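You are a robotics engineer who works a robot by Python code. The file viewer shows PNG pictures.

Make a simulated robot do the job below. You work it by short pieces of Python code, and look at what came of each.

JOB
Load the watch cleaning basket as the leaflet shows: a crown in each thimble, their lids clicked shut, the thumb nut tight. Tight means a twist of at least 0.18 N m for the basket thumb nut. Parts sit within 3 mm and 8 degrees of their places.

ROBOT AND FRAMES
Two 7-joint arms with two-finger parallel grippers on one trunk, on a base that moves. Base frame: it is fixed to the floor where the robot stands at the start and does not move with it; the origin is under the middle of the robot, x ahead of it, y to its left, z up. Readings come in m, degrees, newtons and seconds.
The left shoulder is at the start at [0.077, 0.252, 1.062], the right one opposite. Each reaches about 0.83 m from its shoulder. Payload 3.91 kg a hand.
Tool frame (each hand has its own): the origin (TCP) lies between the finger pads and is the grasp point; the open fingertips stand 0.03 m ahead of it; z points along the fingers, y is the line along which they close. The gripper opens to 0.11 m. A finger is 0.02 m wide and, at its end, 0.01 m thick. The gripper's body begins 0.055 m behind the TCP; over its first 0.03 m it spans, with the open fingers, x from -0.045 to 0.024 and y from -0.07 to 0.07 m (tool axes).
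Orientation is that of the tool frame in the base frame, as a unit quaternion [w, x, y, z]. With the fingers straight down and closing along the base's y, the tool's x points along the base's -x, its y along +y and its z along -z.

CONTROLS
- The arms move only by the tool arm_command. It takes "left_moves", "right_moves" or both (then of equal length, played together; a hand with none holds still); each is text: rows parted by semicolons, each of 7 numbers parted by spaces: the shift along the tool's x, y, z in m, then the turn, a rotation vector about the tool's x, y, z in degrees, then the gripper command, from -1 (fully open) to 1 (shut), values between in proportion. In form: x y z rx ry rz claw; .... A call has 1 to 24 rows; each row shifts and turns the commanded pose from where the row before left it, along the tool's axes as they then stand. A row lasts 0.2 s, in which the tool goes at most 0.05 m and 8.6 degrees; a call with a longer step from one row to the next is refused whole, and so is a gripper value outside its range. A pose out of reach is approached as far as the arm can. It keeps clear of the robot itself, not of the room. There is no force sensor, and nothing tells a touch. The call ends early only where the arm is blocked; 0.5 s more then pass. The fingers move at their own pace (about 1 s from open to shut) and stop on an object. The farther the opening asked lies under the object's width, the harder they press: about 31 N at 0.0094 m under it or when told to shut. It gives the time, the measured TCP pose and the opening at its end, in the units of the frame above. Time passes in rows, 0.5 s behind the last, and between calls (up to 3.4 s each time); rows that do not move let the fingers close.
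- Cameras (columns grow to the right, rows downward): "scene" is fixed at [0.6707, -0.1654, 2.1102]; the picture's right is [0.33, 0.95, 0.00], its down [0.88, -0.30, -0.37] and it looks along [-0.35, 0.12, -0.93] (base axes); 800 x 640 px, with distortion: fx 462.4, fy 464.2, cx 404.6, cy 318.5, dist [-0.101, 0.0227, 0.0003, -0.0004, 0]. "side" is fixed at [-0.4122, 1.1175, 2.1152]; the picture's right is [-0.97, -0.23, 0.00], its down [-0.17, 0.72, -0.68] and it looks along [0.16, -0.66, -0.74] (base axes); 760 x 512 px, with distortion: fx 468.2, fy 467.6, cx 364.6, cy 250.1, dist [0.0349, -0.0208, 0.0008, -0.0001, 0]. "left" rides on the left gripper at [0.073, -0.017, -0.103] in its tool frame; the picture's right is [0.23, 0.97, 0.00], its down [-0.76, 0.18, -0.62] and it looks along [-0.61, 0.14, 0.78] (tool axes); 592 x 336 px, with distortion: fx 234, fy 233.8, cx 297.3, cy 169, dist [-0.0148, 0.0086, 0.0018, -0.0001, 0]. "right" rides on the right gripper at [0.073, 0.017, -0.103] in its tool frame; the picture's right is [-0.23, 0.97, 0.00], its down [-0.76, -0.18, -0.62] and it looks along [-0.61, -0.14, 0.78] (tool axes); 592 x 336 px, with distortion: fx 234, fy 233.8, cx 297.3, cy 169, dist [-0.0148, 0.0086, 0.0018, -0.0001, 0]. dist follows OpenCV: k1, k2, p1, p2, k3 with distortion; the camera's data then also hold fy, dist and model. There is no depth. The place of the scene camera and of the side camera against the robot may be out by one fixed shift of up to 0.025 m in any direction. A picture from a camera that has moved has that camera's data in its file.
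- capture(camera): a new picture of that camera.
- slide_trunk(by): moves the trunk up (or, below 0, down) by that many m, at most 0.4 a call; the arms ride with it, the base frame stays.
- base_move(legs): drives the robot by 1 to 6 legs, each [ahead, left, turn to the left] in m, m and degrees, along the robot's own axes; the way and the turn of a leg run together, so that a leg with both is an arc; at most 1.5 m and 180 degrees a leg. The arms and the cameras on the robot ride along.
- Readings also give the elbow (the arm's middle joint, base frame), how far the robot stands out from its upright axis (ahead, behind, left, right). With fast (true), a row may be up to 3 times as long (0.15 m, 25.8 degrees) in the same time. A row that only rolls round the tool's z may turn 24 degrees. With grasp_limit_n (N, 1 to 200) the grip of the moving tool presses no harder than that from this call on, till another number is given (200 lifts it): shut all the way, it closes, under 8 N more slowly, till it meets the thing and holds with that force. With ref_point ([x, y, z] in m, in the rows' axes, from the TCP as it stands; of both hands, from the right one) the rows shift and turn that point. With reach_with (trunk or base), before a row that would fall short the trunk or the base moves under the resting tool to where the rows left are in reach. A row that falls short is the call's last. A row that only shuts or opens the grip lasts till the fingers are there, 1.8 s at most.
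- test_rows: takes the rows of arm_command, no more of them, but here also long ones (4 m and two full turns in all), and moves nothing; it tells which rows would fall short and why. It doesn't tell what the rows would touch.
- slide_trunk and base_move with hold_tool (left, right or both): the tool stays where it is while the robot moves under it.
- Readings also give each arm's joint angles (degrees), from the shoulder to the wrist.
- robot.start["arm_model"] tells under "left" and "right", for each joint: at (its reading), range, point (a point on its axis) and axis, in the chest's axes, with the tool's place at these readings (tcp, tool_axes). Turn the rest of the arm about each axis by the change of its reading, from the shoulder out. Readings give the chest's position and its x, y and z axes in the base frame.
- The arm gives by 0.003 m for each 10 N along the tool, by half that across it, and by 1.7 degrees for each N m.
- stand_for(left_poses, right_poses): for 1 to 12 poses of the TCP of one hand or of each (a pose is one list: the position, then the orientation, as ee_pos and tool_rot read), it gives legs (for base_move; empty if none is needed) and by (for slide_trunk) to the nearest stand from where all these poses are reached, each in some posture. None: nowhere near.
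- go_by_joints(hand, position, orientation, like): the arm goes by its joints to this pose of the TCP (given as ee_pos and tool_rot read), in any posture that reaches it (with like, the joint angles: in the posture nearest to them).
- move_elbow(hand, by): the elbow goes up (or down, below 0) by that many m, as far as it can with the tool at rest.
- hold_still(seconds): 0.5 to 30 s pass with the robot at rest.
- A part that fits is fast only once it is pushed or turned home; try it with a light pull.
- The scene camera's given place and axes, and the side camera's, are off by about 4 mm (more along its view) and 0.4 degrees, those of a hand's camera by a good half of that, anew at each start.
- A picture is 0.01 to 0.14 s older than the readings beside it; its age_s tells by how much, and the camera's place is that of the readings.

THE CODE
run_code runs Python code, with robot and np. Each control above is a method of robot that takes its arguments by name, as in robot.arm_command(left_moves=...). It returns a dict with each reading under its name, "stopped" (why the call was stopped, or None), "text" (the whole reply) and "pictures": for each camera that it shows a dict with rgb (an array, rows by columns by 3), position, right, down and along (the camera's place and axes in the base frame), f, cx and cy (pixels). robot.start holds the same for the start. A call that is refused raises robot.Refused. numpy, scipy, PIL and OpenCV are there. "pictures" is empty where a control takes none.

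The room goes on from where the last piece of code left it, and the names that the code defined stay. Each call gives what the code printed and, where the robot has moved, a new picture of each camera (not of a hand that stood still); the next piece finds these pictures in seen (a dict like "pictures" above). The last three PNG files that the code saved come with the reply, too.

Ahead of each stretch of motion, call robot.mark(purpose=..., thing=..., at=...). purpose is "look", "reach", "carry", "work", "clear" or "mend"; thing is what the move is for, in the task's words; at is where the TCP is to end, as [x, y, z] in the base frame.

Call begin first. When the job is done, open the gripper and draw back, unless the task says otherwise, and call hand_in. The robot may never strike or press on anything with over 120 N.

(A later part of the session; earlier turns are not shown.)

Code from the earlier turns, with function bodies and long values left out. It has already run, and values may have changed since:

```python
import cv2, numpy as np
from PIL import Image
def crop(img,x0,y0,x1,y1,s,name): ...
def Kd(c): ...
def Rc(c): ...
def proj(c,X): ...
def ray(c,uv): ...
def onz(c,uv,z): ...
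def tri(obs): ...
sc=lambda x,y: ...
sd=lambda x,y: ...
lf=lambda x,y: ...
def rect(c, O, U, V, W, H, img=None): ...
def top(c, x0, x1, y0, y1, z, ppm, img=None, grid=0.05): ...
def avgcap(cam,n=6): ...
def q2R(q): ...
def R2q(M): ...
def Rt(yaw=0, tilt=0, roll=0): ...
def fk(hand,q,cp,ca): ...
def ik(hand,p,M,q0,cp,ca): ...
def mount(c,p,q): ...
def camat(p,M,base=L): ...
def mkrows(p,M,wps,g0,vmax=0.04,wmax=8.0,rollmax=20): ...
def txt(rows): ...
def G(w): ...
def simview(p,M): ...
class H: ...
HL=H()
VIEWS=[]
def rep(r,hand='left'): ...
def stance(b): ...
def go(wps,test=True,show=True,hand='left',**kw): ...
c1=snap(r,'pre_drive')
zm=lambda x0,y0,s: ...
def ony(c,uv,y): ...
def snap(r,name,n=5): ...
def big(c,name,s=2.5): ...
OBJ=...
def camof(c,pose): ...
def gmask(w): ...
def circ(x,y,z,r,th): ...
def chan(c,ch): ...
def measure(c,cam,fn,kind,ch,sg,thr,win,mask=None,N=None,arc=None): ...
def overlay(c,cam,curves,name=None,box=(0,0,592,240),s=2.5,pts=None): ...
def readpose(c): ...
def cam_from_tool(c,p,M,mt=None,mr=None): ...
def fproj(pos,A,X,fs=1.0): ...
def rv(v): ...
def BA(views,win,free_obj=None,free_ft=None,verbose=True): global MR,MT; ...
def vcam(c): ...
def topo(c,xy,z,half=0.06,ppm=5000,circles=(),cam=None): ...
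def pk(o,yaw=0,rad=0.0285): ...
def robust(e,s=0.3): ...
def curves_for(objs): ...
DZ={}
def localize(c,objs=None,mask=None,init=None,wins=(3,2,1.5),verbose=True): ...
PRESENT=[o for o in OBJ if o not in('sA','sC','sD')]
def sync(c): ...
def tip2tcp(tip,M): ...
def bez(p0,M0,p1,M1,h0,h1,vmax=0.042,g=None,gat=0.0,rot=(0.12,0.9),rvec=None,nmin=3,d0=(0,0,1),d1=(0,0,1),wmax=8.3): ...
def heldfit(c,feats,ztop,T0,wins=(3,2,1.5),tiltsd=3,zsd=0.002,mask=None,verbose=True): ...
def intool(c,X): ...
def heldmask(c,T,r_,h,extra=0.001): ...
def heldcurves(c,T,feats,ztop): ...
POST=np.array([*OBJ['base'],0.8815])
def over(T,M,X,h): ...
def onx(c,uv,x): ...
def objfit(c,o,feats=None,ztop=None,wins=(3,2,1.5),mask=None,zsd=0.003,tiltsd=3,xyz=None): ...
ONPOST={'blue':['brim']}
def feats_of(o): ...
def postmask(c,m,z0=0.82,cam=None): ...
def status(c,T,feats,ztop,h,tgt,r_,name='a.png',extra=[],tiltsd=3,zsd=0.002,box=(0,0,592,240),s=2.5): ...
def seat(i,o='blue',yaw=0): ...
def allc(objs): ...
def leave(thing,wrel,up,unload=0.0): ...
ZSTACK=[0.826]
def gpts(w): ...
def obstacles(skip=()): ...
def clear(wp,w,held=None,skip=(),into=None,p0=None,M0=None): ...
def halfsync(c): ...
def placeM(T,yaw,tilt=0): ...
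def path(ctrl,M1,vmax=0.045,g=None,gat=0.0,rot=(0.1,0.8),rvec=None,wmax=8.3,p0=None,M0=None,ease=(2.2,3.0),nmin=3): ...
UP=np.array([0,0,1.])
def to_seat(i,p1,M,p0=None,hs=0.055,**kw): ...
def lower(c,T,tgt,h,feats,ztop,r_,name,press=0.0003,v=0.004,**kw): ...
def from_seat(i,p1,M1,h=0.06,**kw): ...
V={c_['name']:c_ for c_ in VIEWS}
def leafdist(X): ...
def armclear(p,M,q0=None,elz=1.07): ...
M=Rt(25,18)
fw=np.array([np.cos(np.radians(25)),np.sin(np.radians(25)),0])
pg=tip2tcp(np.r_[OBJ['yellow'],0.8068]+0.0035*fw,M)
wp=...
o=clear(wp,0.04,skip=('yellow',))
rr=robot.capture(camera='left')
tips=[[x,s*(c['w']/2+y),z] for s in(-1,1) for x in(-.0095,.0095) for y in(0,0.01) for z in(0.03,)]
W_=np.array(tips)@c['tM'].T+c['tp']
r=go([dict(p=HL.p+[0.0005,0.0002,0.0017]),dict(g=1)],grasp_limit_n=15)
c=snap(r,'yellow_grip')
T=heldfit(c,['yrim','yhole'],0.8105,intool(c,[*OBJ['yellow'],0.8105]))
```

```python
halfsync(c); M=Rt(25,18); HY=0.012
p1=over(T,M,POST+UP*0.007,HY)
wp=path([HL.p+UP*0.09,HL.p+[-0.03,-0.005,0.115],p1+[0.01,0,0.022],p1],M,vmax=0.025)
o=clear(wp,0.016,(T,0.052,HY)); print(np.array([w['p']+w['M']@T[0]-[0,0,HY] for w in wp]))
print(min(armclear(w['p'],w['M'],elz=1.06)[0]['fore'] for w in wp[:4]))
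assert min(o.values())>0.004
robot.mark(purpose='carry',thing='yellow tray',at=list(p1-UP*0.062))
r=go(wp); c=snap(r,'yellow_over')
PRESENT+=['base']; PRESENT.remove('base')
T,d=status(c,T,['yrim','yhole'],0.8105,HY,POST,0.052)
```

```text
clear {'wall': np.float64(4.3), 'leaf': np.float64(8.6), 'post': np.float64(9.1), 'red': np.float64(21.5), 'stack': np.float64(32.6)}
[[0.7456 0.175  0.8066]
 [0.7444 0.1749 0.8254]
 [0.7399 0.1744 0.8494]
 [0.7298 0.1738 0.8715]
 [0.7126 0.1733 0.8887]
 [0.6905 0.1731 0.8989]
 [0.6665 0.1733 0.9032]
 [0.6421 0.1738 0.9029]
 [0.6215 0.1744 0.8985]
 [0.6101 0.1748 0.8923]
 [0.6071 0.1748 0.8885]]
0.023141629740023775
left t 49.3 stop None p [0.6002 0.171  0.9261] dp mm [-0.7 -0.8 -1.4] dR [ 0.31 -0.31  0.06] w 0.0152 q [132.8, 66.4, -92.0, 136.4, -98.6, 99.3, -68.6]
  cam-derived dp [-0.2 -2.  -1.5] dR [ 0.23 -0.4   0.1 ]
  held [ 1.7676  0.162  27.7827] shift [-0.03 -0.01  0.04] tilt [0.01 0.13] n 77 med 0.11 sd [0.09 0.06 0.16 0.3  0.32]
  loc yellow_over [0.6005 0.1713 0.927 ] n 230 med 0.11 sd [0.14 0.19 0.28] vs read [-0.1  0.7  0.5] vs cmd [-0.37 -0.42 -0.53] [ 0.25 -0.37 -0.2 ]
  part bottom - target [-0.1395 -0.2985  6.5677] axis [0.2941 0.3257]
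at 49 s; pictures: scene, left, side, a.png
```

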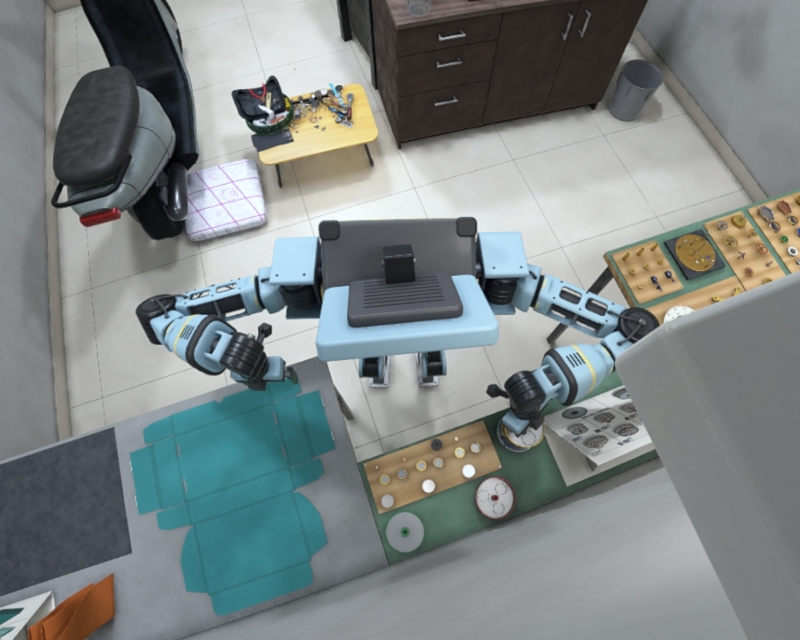

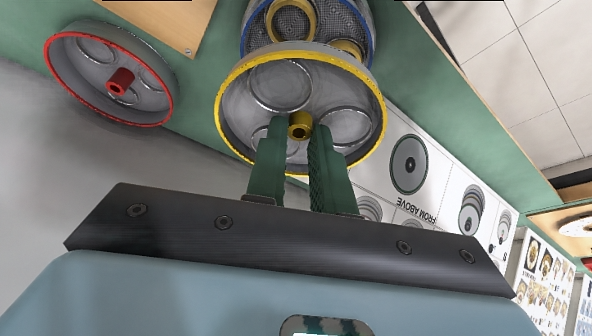

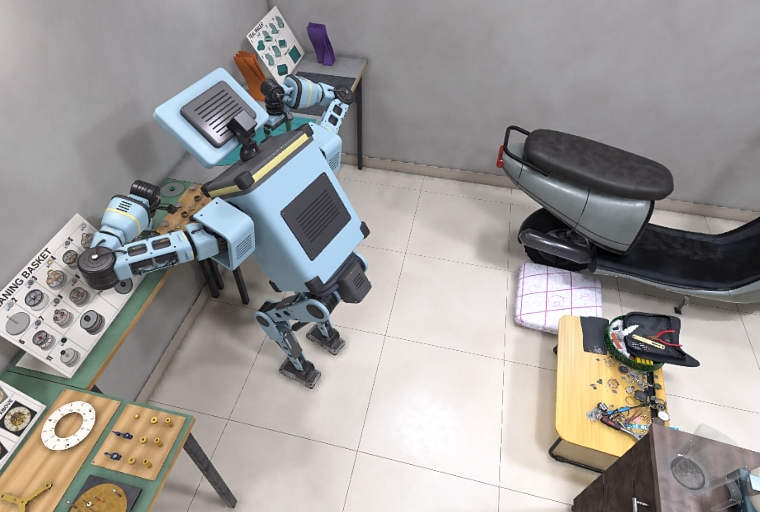

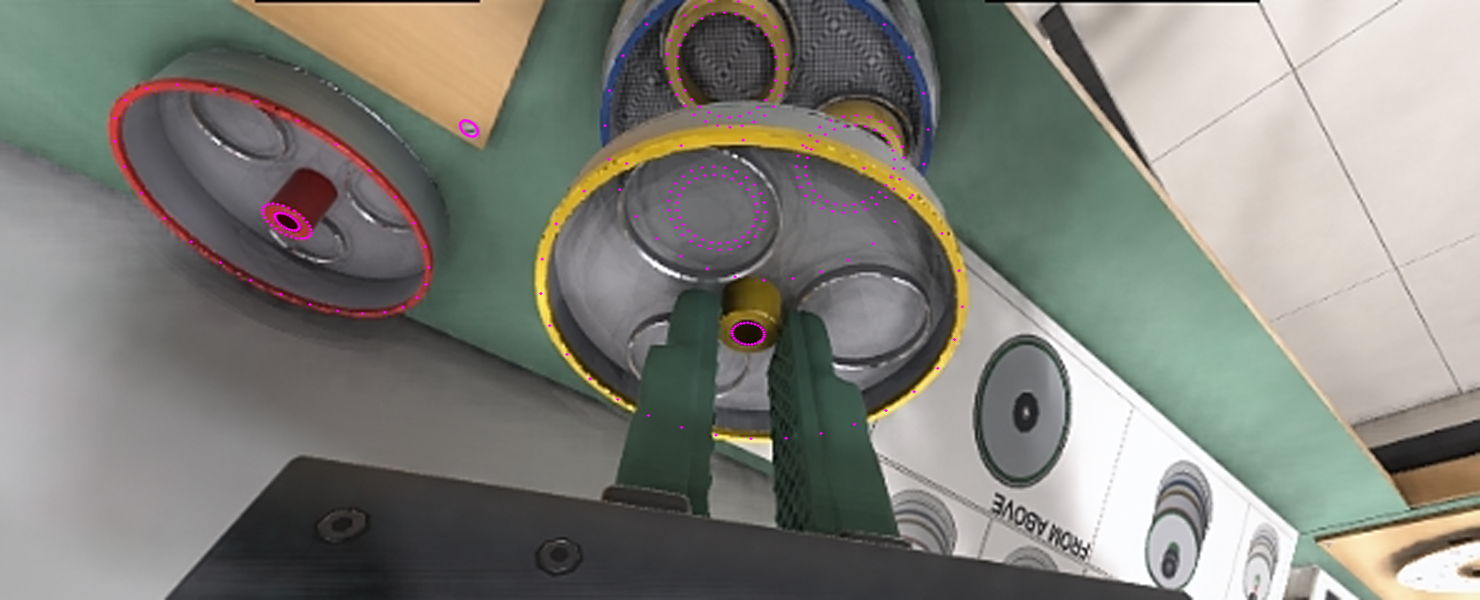

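```python
sync(c); M=HL.M.copy()
p1=over(T,M,POST-UP*0.010,HY)
r=go([dict(p=np.r_[p1[:2],HL.p[2]-0.003]),dict(p=p1,v=0.005)]); c=snap(r,'yellow_in')
T,d=status(c,T,['yrim'],0.8105,HY,POST,0.052,name='b.png')
assert d[2]<-0.008 and np.hypot(*d[:2])<0.001
halfsync(c);M=HL.M.copy(); tgt=np.r_[OBJ['base'],0.8258]
for o in('ring1','ring2','ring3'): PRESENT.remove(o)
r=go([dict(p=over(T,M,tgt+UP*0.008,HY),v=0.016),dict(p=over(T,M,tgt-UP*0.001,HY),v=0.005)]); c=snap(r,'yellow_down')
T,d=status(c,T,['yrim'],0.8105,HY,tgt,0.052)
```

```text
left t 50.4 stop None p [0.6007 0.172  0.9094] dp mm [ 0.   0.4 -1. ] dR [-0.36  0.3   0.33] w 0.0152 q [130.5, 66.9, -93.0, 136.8, -101.2, 97.5, -68.2]
  cam-derived dp [ 0.4  0.3 -0.3] dR [-0.37  0.19  0.39]
  held [ 1.7636  0.1408 27.808 ] shift [ 0.02 -0.01 -0.02] tilt [-0.07 -0.09] n 65 med 0.10 sd [0.09 0.07 0.16 0.29 0.33]
  loc yellow_in [0.6008 0.1718 0.91  ] n 208 med 0.10 sd [0.12 0.17 0.29] vs read [ 0.2 -0.2  0.7] vs cmd [ 0.08  0.11 -0.37] [-0.41  0.24  0.07]
  part bottom - target [ -0.0472  -0.1541 -10.4431] axis [0.4572 0.6381]
left t 51.6 stop None p [0.6003 0.1716 0.8666] dp mm [-0.4 -0.2  2.8] dR [-0.08 -0.16  0.3 ] w 0.0152 q [126.4, 66.9, -98.2, 137.1, -108.9, 92.9, -66.5]
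  cam-derived dp [-0.   0.2  3.3] dR [-0.23 -0.13  0.39]
  held [ 1.6431  0.1789 27.6847] shift [0.05 0.07 0.16] tilt [-0.09 -0.28] n 61 med 0.10 sd [0.11 0.07 0.17 0.33 0.39]
  loc yellow_down [0.6003 0.1713 0.8658] n 148 med 0.20 sd [0.25 0.25 0.33] vs read [-0.1 -0.6 -1. ] vs cmd [-0.39 -0.43  2.03] [-0.21 -0.03  0.35]
  part bottom - target [-0.3138 -0.4077  1.18  ] axis [0.2155 0.3598]
at 52 s; pictures: scene, left, side, b.png, a.png
```

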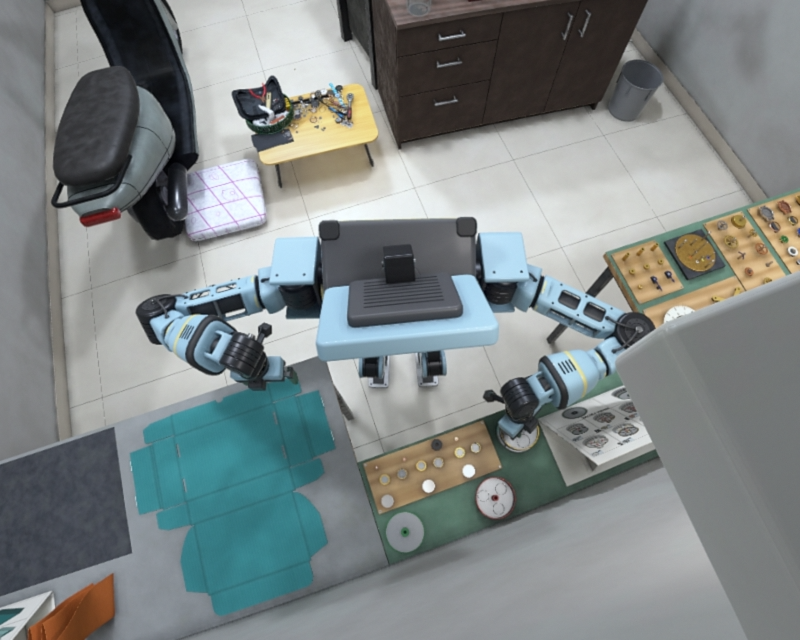

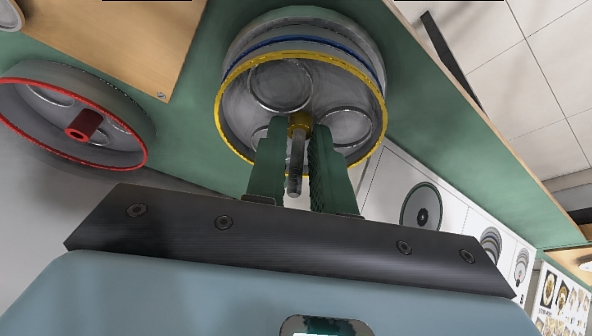

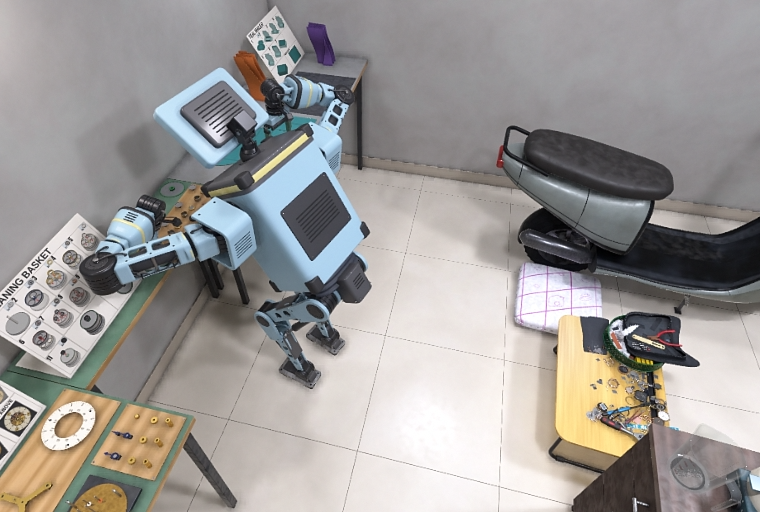

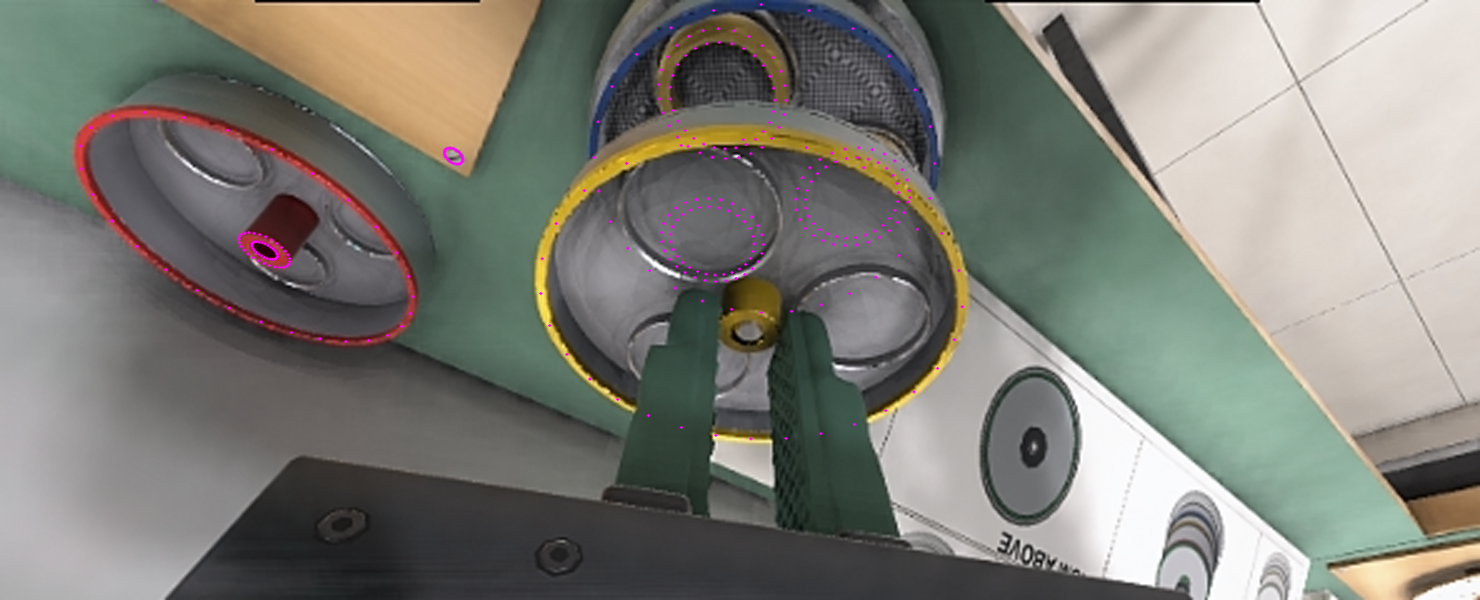

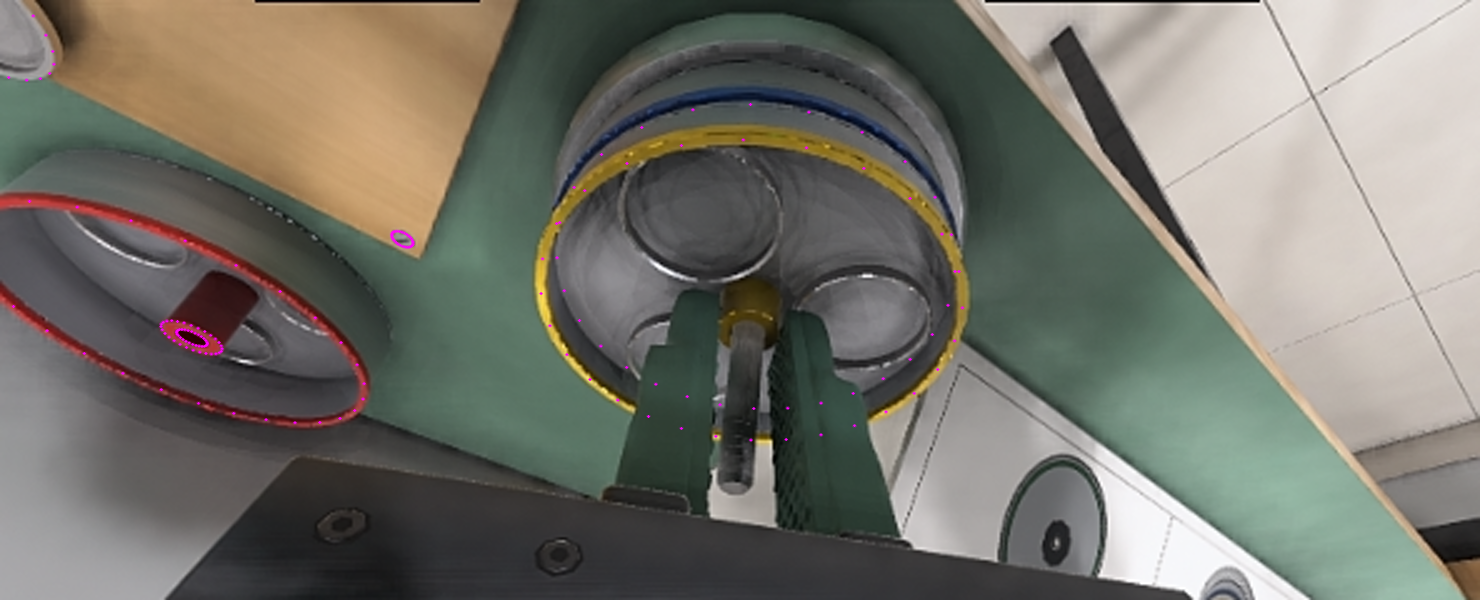

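```python
overlay(c,vcam(c),[],'a.png',box=(215,0,395,90),s=8)
A_=np.linspace(2.2,5,30)
overlay(c,vcam(c),[circ(*OBJ['base'],z,r_,A_) for z,r_ in((0.8085,0.055),(0.8085,0.0507),(0.7985,0.055))],'b.png',box=(215,0,395,90),s=8)
ex=np.array([0.485,0,0.874])
ims=[]
for cc in (vcam(c1),vcam(V['blue_over']),vcam(c)):
    ims.append(rect(cc,np.array([0.594,0.535,0.80])+ex*0.095,np.array([0,-0.08,0]),-ex*0.095,480,570))
Image.fromarray(np.hstack(ims)).save('c.png')
```

```text
at 52 s; pictures: a.png, b.png, c.png
```

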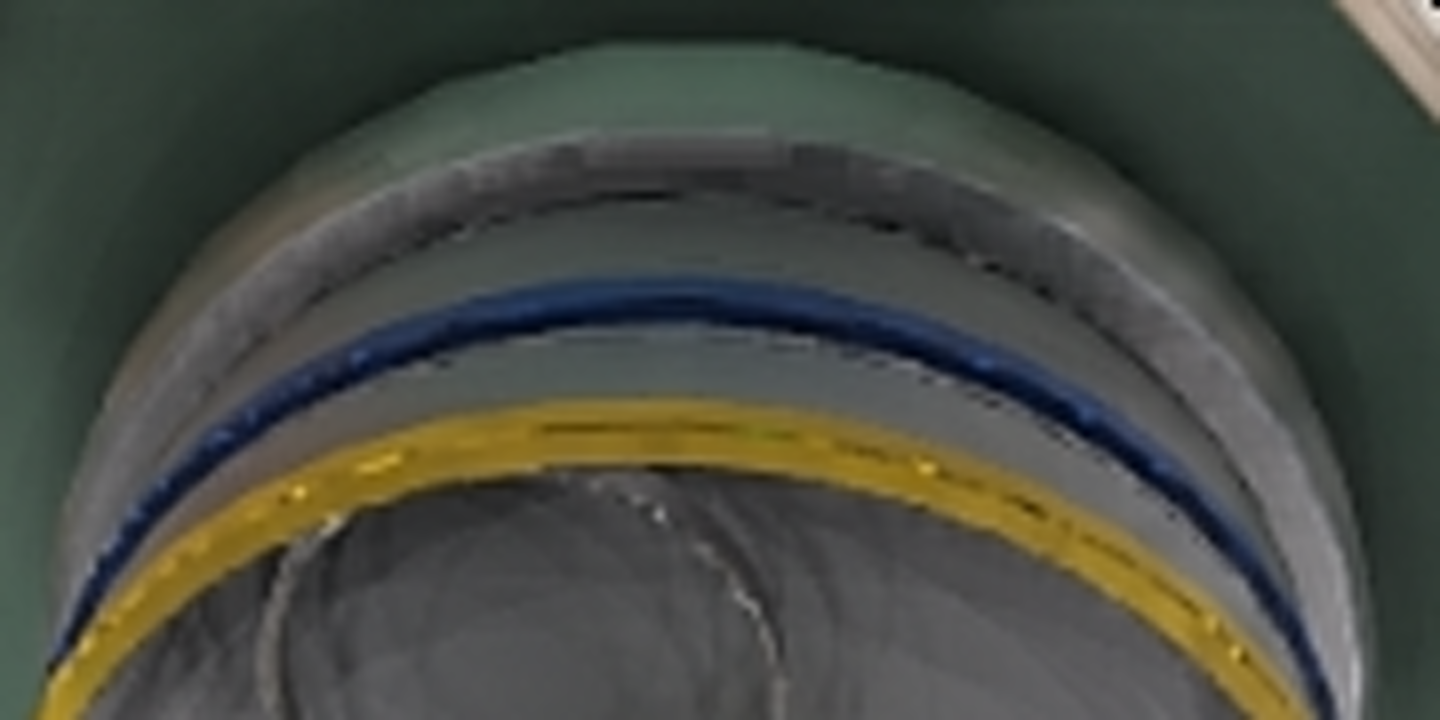

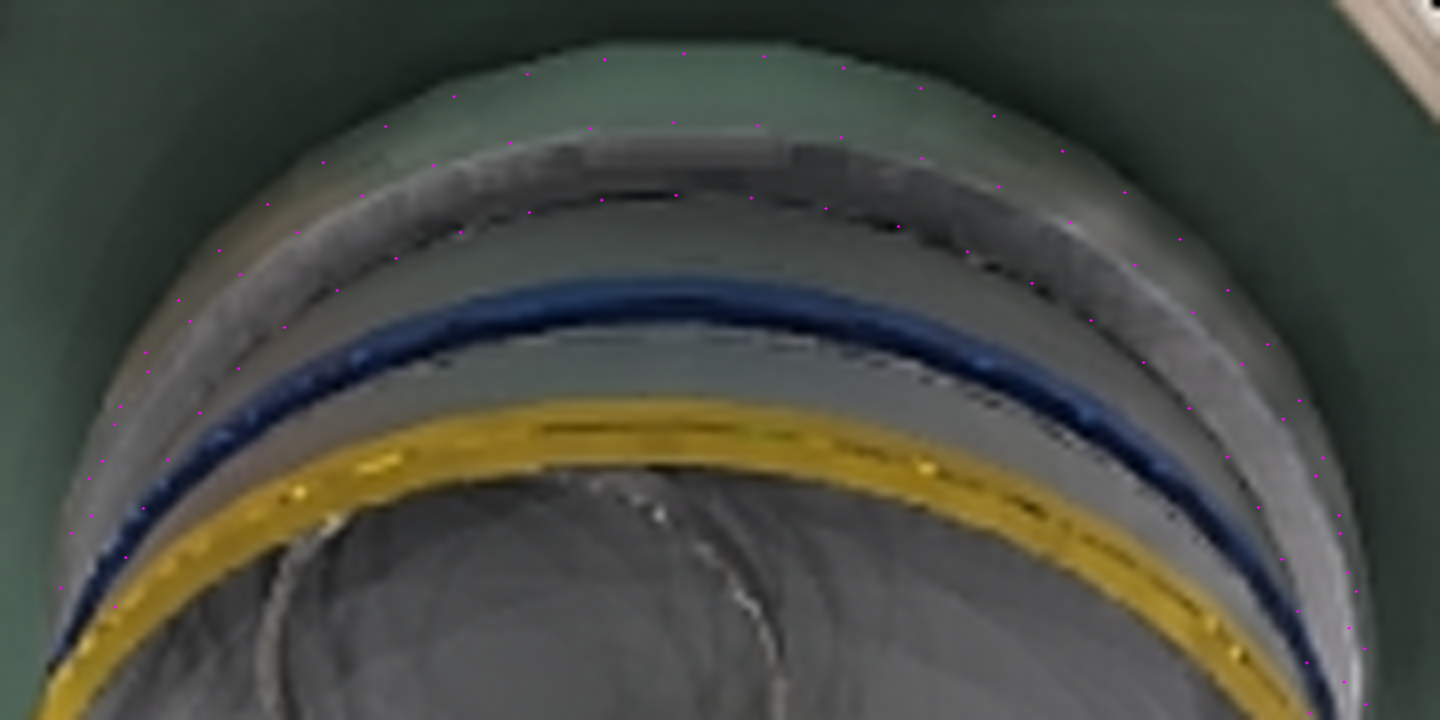

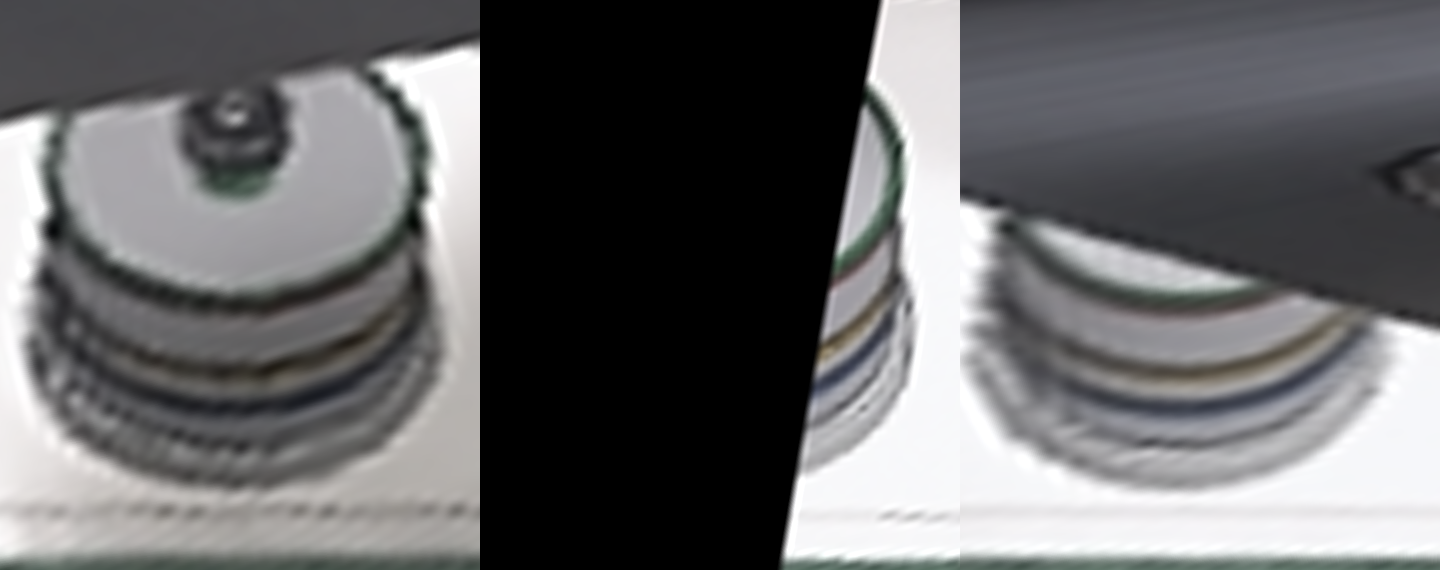

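```python
V={c_['name']:c_ for c_ in VIEWS}
def unwrap(cc,xy,r_,z0,z1,span=70,W=420,ppm=14000,marks=()):
    cam=vcam(cc); a0=np.arctan2(*(cam['position'][:2]-xy)[::-1]); a=a0+np.radians(np.linspace(-span/2,span/2,W)); z=np.arange(z1,z0,-1/ppm)
    A_,Z=np.meshgrid(a,z); X=np.stack([xy[0]+r_*np.cos(A_),xy[1]+r_*np.sin(A_),Z],-1).reshape(-1,3)
    uv=proj(cam,X).astype(np.float32); im=cv2.remap(cc['rgb'],uv[:,0].reshape(Z.shape),uv[:,1].reshape(Z.shape),cv2.INTER_CUBIC)
    im=np.clip(im.astype(float)*1.6,0,255).astype(np.uint8)
    for zz in np.arange(np.ceil(z0*200)/200,z1,0.005):
        y=int((z1-zz)*ppm); cv2.line(im,(0,y),(15,y),(255,0,0),1); cv2.putText(im,'%.3f'%zz,(17,y+4),0,0.4,(255,0,0),1)
    d=np.hypot(*(cam['position'][:2]-xy))
    for (zz,rr_) in marks:
        ze=cam['position'][2]-(cam['position'][2]-zz)*(d-r_)/(d-rr_); y=int((z1-ze)*ppm); cv2.line(im,(W//2-12,y),(W//2+12,y),(255,0,255),1)
    cv2.putText(im,cc['name'],(100,15),0,0.5,(255,255,0),1)
    return im
PRESENT.remove('blue'); localize(c,mask=postmask(c,heldmask(c,T,0.052,HY)))
Image.fromarray(np.hstack([unwrap(V[n],np.array(OBJ['base']),0.0507,0.79,0.845,W=300,marks=[(0.8087,0.0548)]) for n in('ring1_at','ring2_down','ring3_down','ring3_left','yellow_down')])).save('a.png')
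Image.fromarray(np.hstack([unwrap(V['blue_grip'],np.array([0.7449,-0.0758]),0.0507,0.78,0.835,W=300),unwrap(V['yellow_at'],np.array([0.7449,0.1743]),0.0507,0.78,0.835,W=300),unwrap(V['blue_grip'],np.array(OBJ['red']),0.0507,0.78,0.835,W=300),unwrap(V['yellow_down'],np.array(OBJ['red']),0.0507,0.78,0.835,W=300),unwrap(V['ring1_down'],np.array(OBJ['red']),0.0507,0.78,0.835,W=300)])).save('b.png')
```

```text
loc yellow_down [0.6003 0.1713 0.8658] n 148 med 0.20 sd [0.25 0.25 0.33] vs read [-0.1 -0.6 -1. ] vs cmd [-0.39 -0.43  2.03] [-0.21 -0.03  0.35]
at 52 s; pictures: a.png, b.png
```

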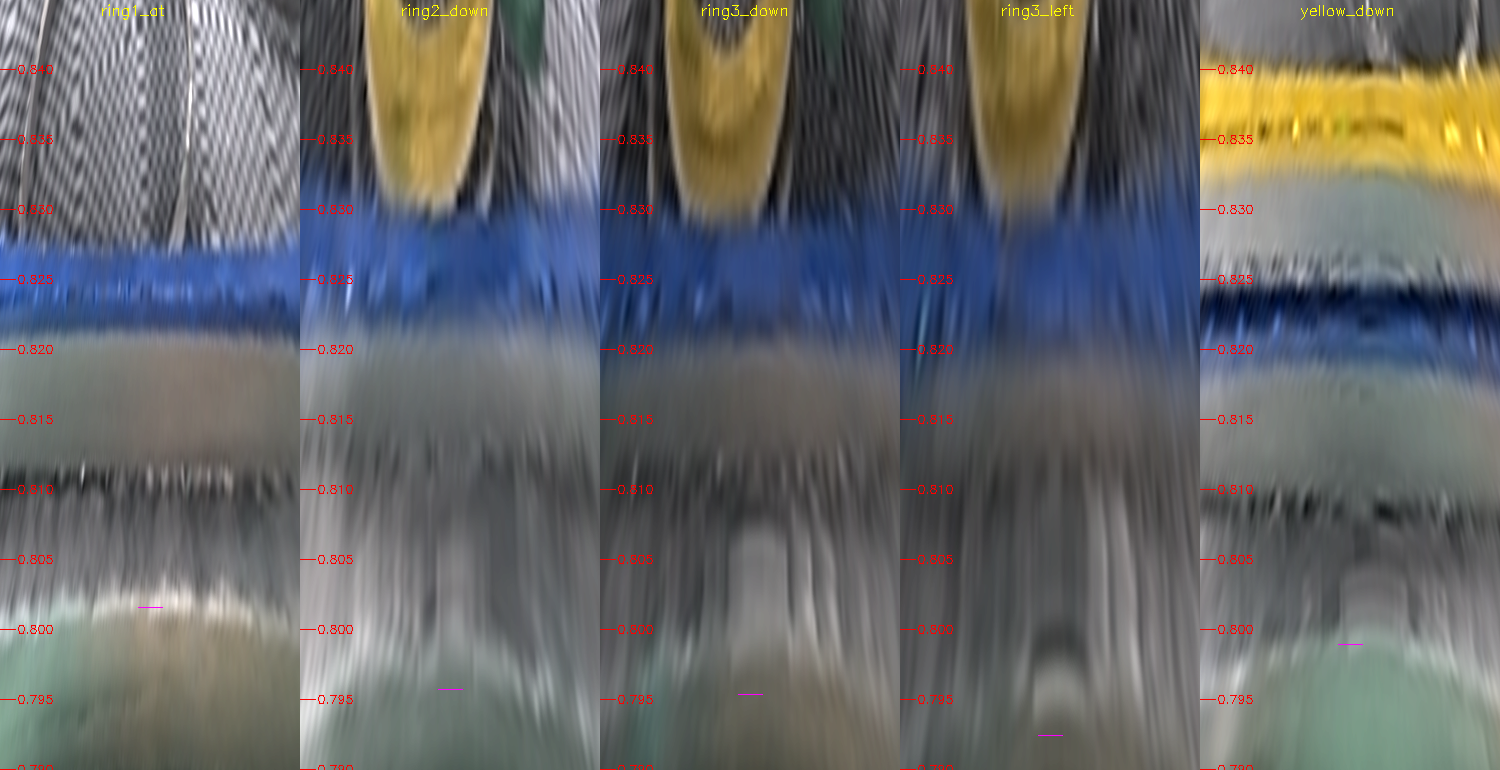

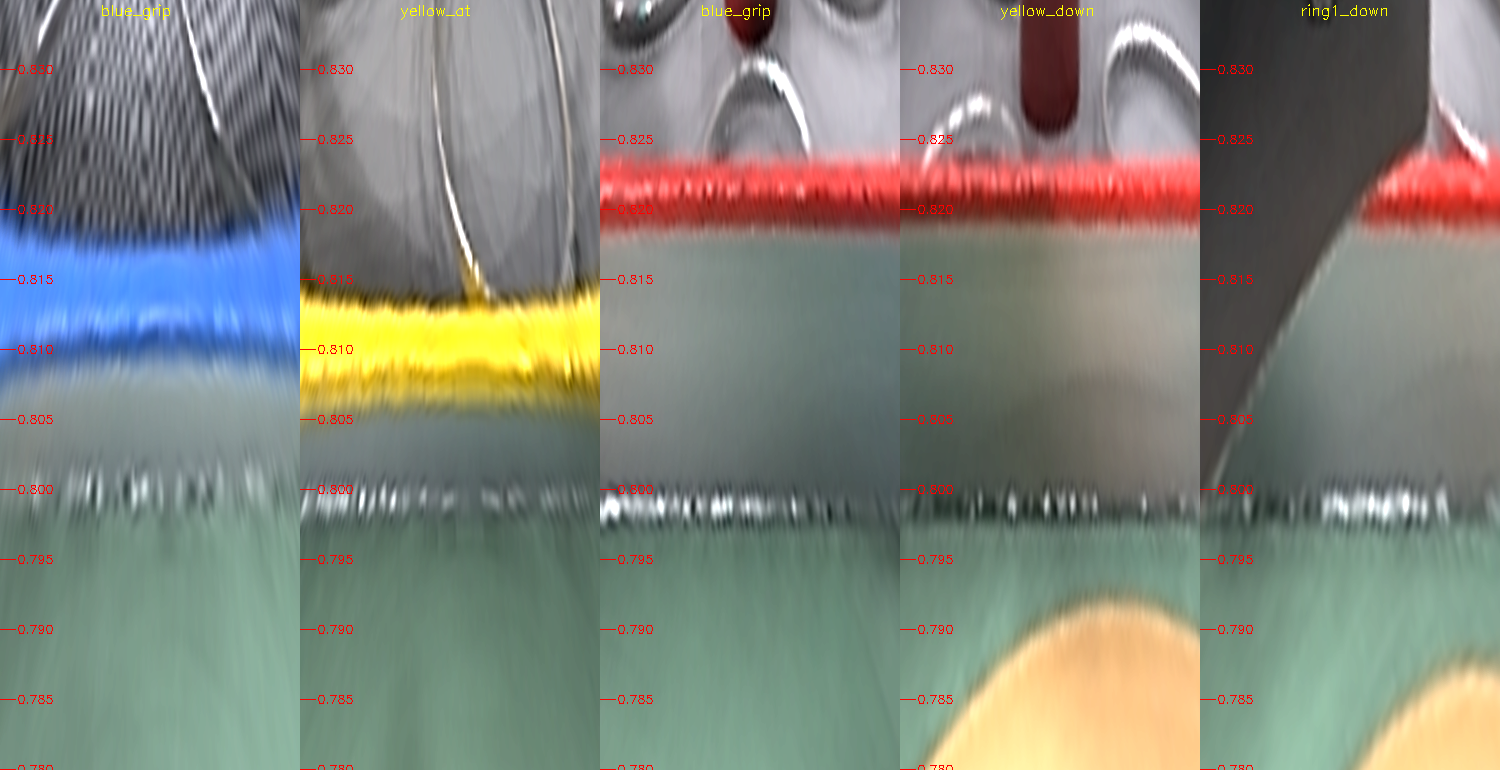

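```python
r=go([dict(p=HL.p-UP*0.004,n=2)]); c=snap(r,'yellow_press')
T,d=status(c,T,['yrim'],0.8105,HY,tgt,0.052,name=None)
Image.fromarray(np.hstack([unwrap(cc,np.array(OBJ['base']),0.0507,0.79,0.845,W=500,span=110,marks=[(0.8087,0.0548)]) for cc in(V['yellow_down'],c)])).save('a.png')
```

```text
left t 52.2 stop None p [0.5988 0.172  0.8655] dp mm [-1.9  0.2  5.7] dR [-0.03 -0.38  0.3 ] w 0.0153 q [126.1, 66.8, -98.2, 137.1, -109.4, 92.9, -66.3]
  cam-derived dp [-0.5  0.6  5. ] dR [-0.08 -0.41  0.44]
  held [ 1.4414  0.1511 26.774 ] shift [-0.08 -0.07  0.93] tilt [0.36 0.15] n 61 med 0.10 sd [0.1  0.07 0.16 0.31 0.35]
  loc yellow_press [0.6001 0.1714 0.8649] n 147 med 0.19 sd [0.25 0.25 0.33] vs read [ 0.5 -1.  -0.4] vs cmd [-0.63 -0.37  5.19] [-0.14 -0.3   0.39]
  part bottom - target [-0.528  -0.3911  1.2947] axis [0.3037 0.4487]
at 52 s; pictures: scene, side, a.png
```

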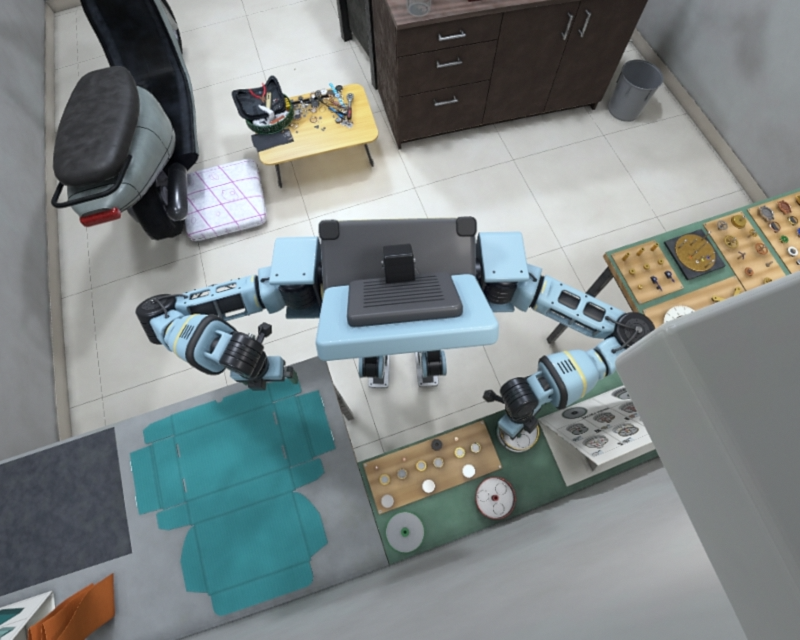

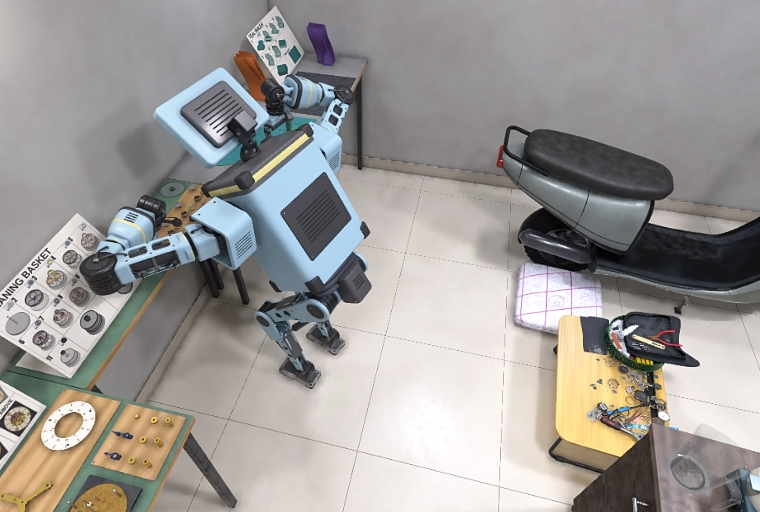

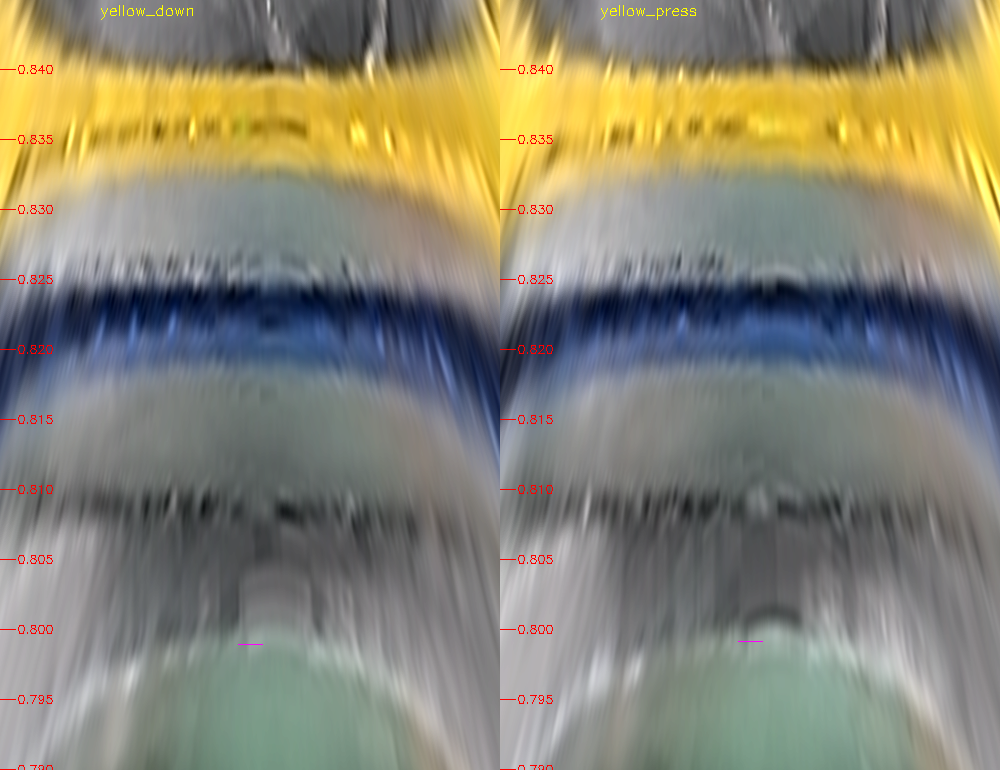

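```python
ZSTACK[0]=0.839
wp,p0=leave('yellow tray',0.034,0.058,unload=0.005)
wp=wp[:-1]+[dict(p=p0-UP*0.02),dict(p=p0)]
r=go(wp,show=False); c=snap(r,'yellow_left'); m=postmask(c,gmask(c['w']),0.835); localize(c,mask=m)
OBJ['yellow']=list(OBJ['base']);DZ['yellow']=0.028;ONPOST['yellow']=['yrim']
P_,_=objfit(c,'yellow',mask=m,tiltsd=0.3)
Image.fromarray(topo(c,P_[:2],0.8025+0.028,ppm=7000,circles=[(*p,0.018) for p in pk('yellow')])).save('a.png')
halfsync(c)
pr=np.array([OBJ['back1'][0]-0.003,OBJ['back1'][1],0.8146-0.002+0.03+0.0005])
wp=path([HL.p+[0.005,-0.03,0.02],pr+UP*0.07,pr+UP*0.03,pr],Rt(0,0),g=G(0.046),rot=(0.15,0.75),ease=(2.2,4))
o=clear(wp,0.046,skip=('back1',)); assert min(o.values())>0.004
robot.mark(purpose='reach',thing='silver case back',at=list(pr))
r=go(wp); c=snap(r,'back1_at'); localize(c); objfit(c,'back1');objfit(c,'yellow'); overlay(c,vcam(c),allc(PRESENT+['yellow']),'b.png')
Image.fromarray(unwrap(c,np.array(OBJ['base']),0.0507,0.79,0.845,W=600,span=120,marks=[(0.8087,0.0548)])).save('c.png')
```

```text
cam-derived dp [1.4 0.1 0.4] dR [0.   0.18 0.33]
  loc yellow_left [0.6008 0.171  0.9226] n 138 med 0.11 sd [0.33 0.3  0.41] vs read [-0.8 -1.3 -0.3] vs cmd [ 0.06 -0.74 -0.14] [0.02 0.19 0.27]
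   yellow [0.6068 0.1749 0.8384] vs expected [-0.17  0.13  0.34] tilt [ 0.2 -0. ]
  clear {'post': np.float64(15.7), 'th1': np.float64(24.7), 'red': np.float64(28.7), 'lid1': np.float64(29.6), 'th2': np.float64(36.6)}
left t 55.9 stop None p [0.6556 0.0102 0.8441] dp mm [0.6 0.9 1. ] dR [-0.11 -0.    0.11] w 0.0462 q [121.3, 38.6, -93.5, 103.5, -91.7, 86.0, -97.1]
  cam-derived dp [0.5 1.5 1.5] dR [-0.16 -0.04  0.15]
  loc back1_at [0.6558 0.0103 0.8441] n 461 med 0.20 sd [0.06 0.05 0.09] vs read [ 0.3 -0.1 -0.3] vs cmd [0.85 1.   0.96] [-0.21 -0.01  0.07]
   back1 [0.6583 0.0094 0.8139] vs expected [ 0.31  0.05 -0.68] tilt [-1.9 -0.5]
   yellow [0.6068 0.1745 0.8382] vs expected [-0.23 -0.26  0.14] tilt [-0.2  0.4]
at 56 s; pictures: scene, left, side, a.png, b.png, c.png
```

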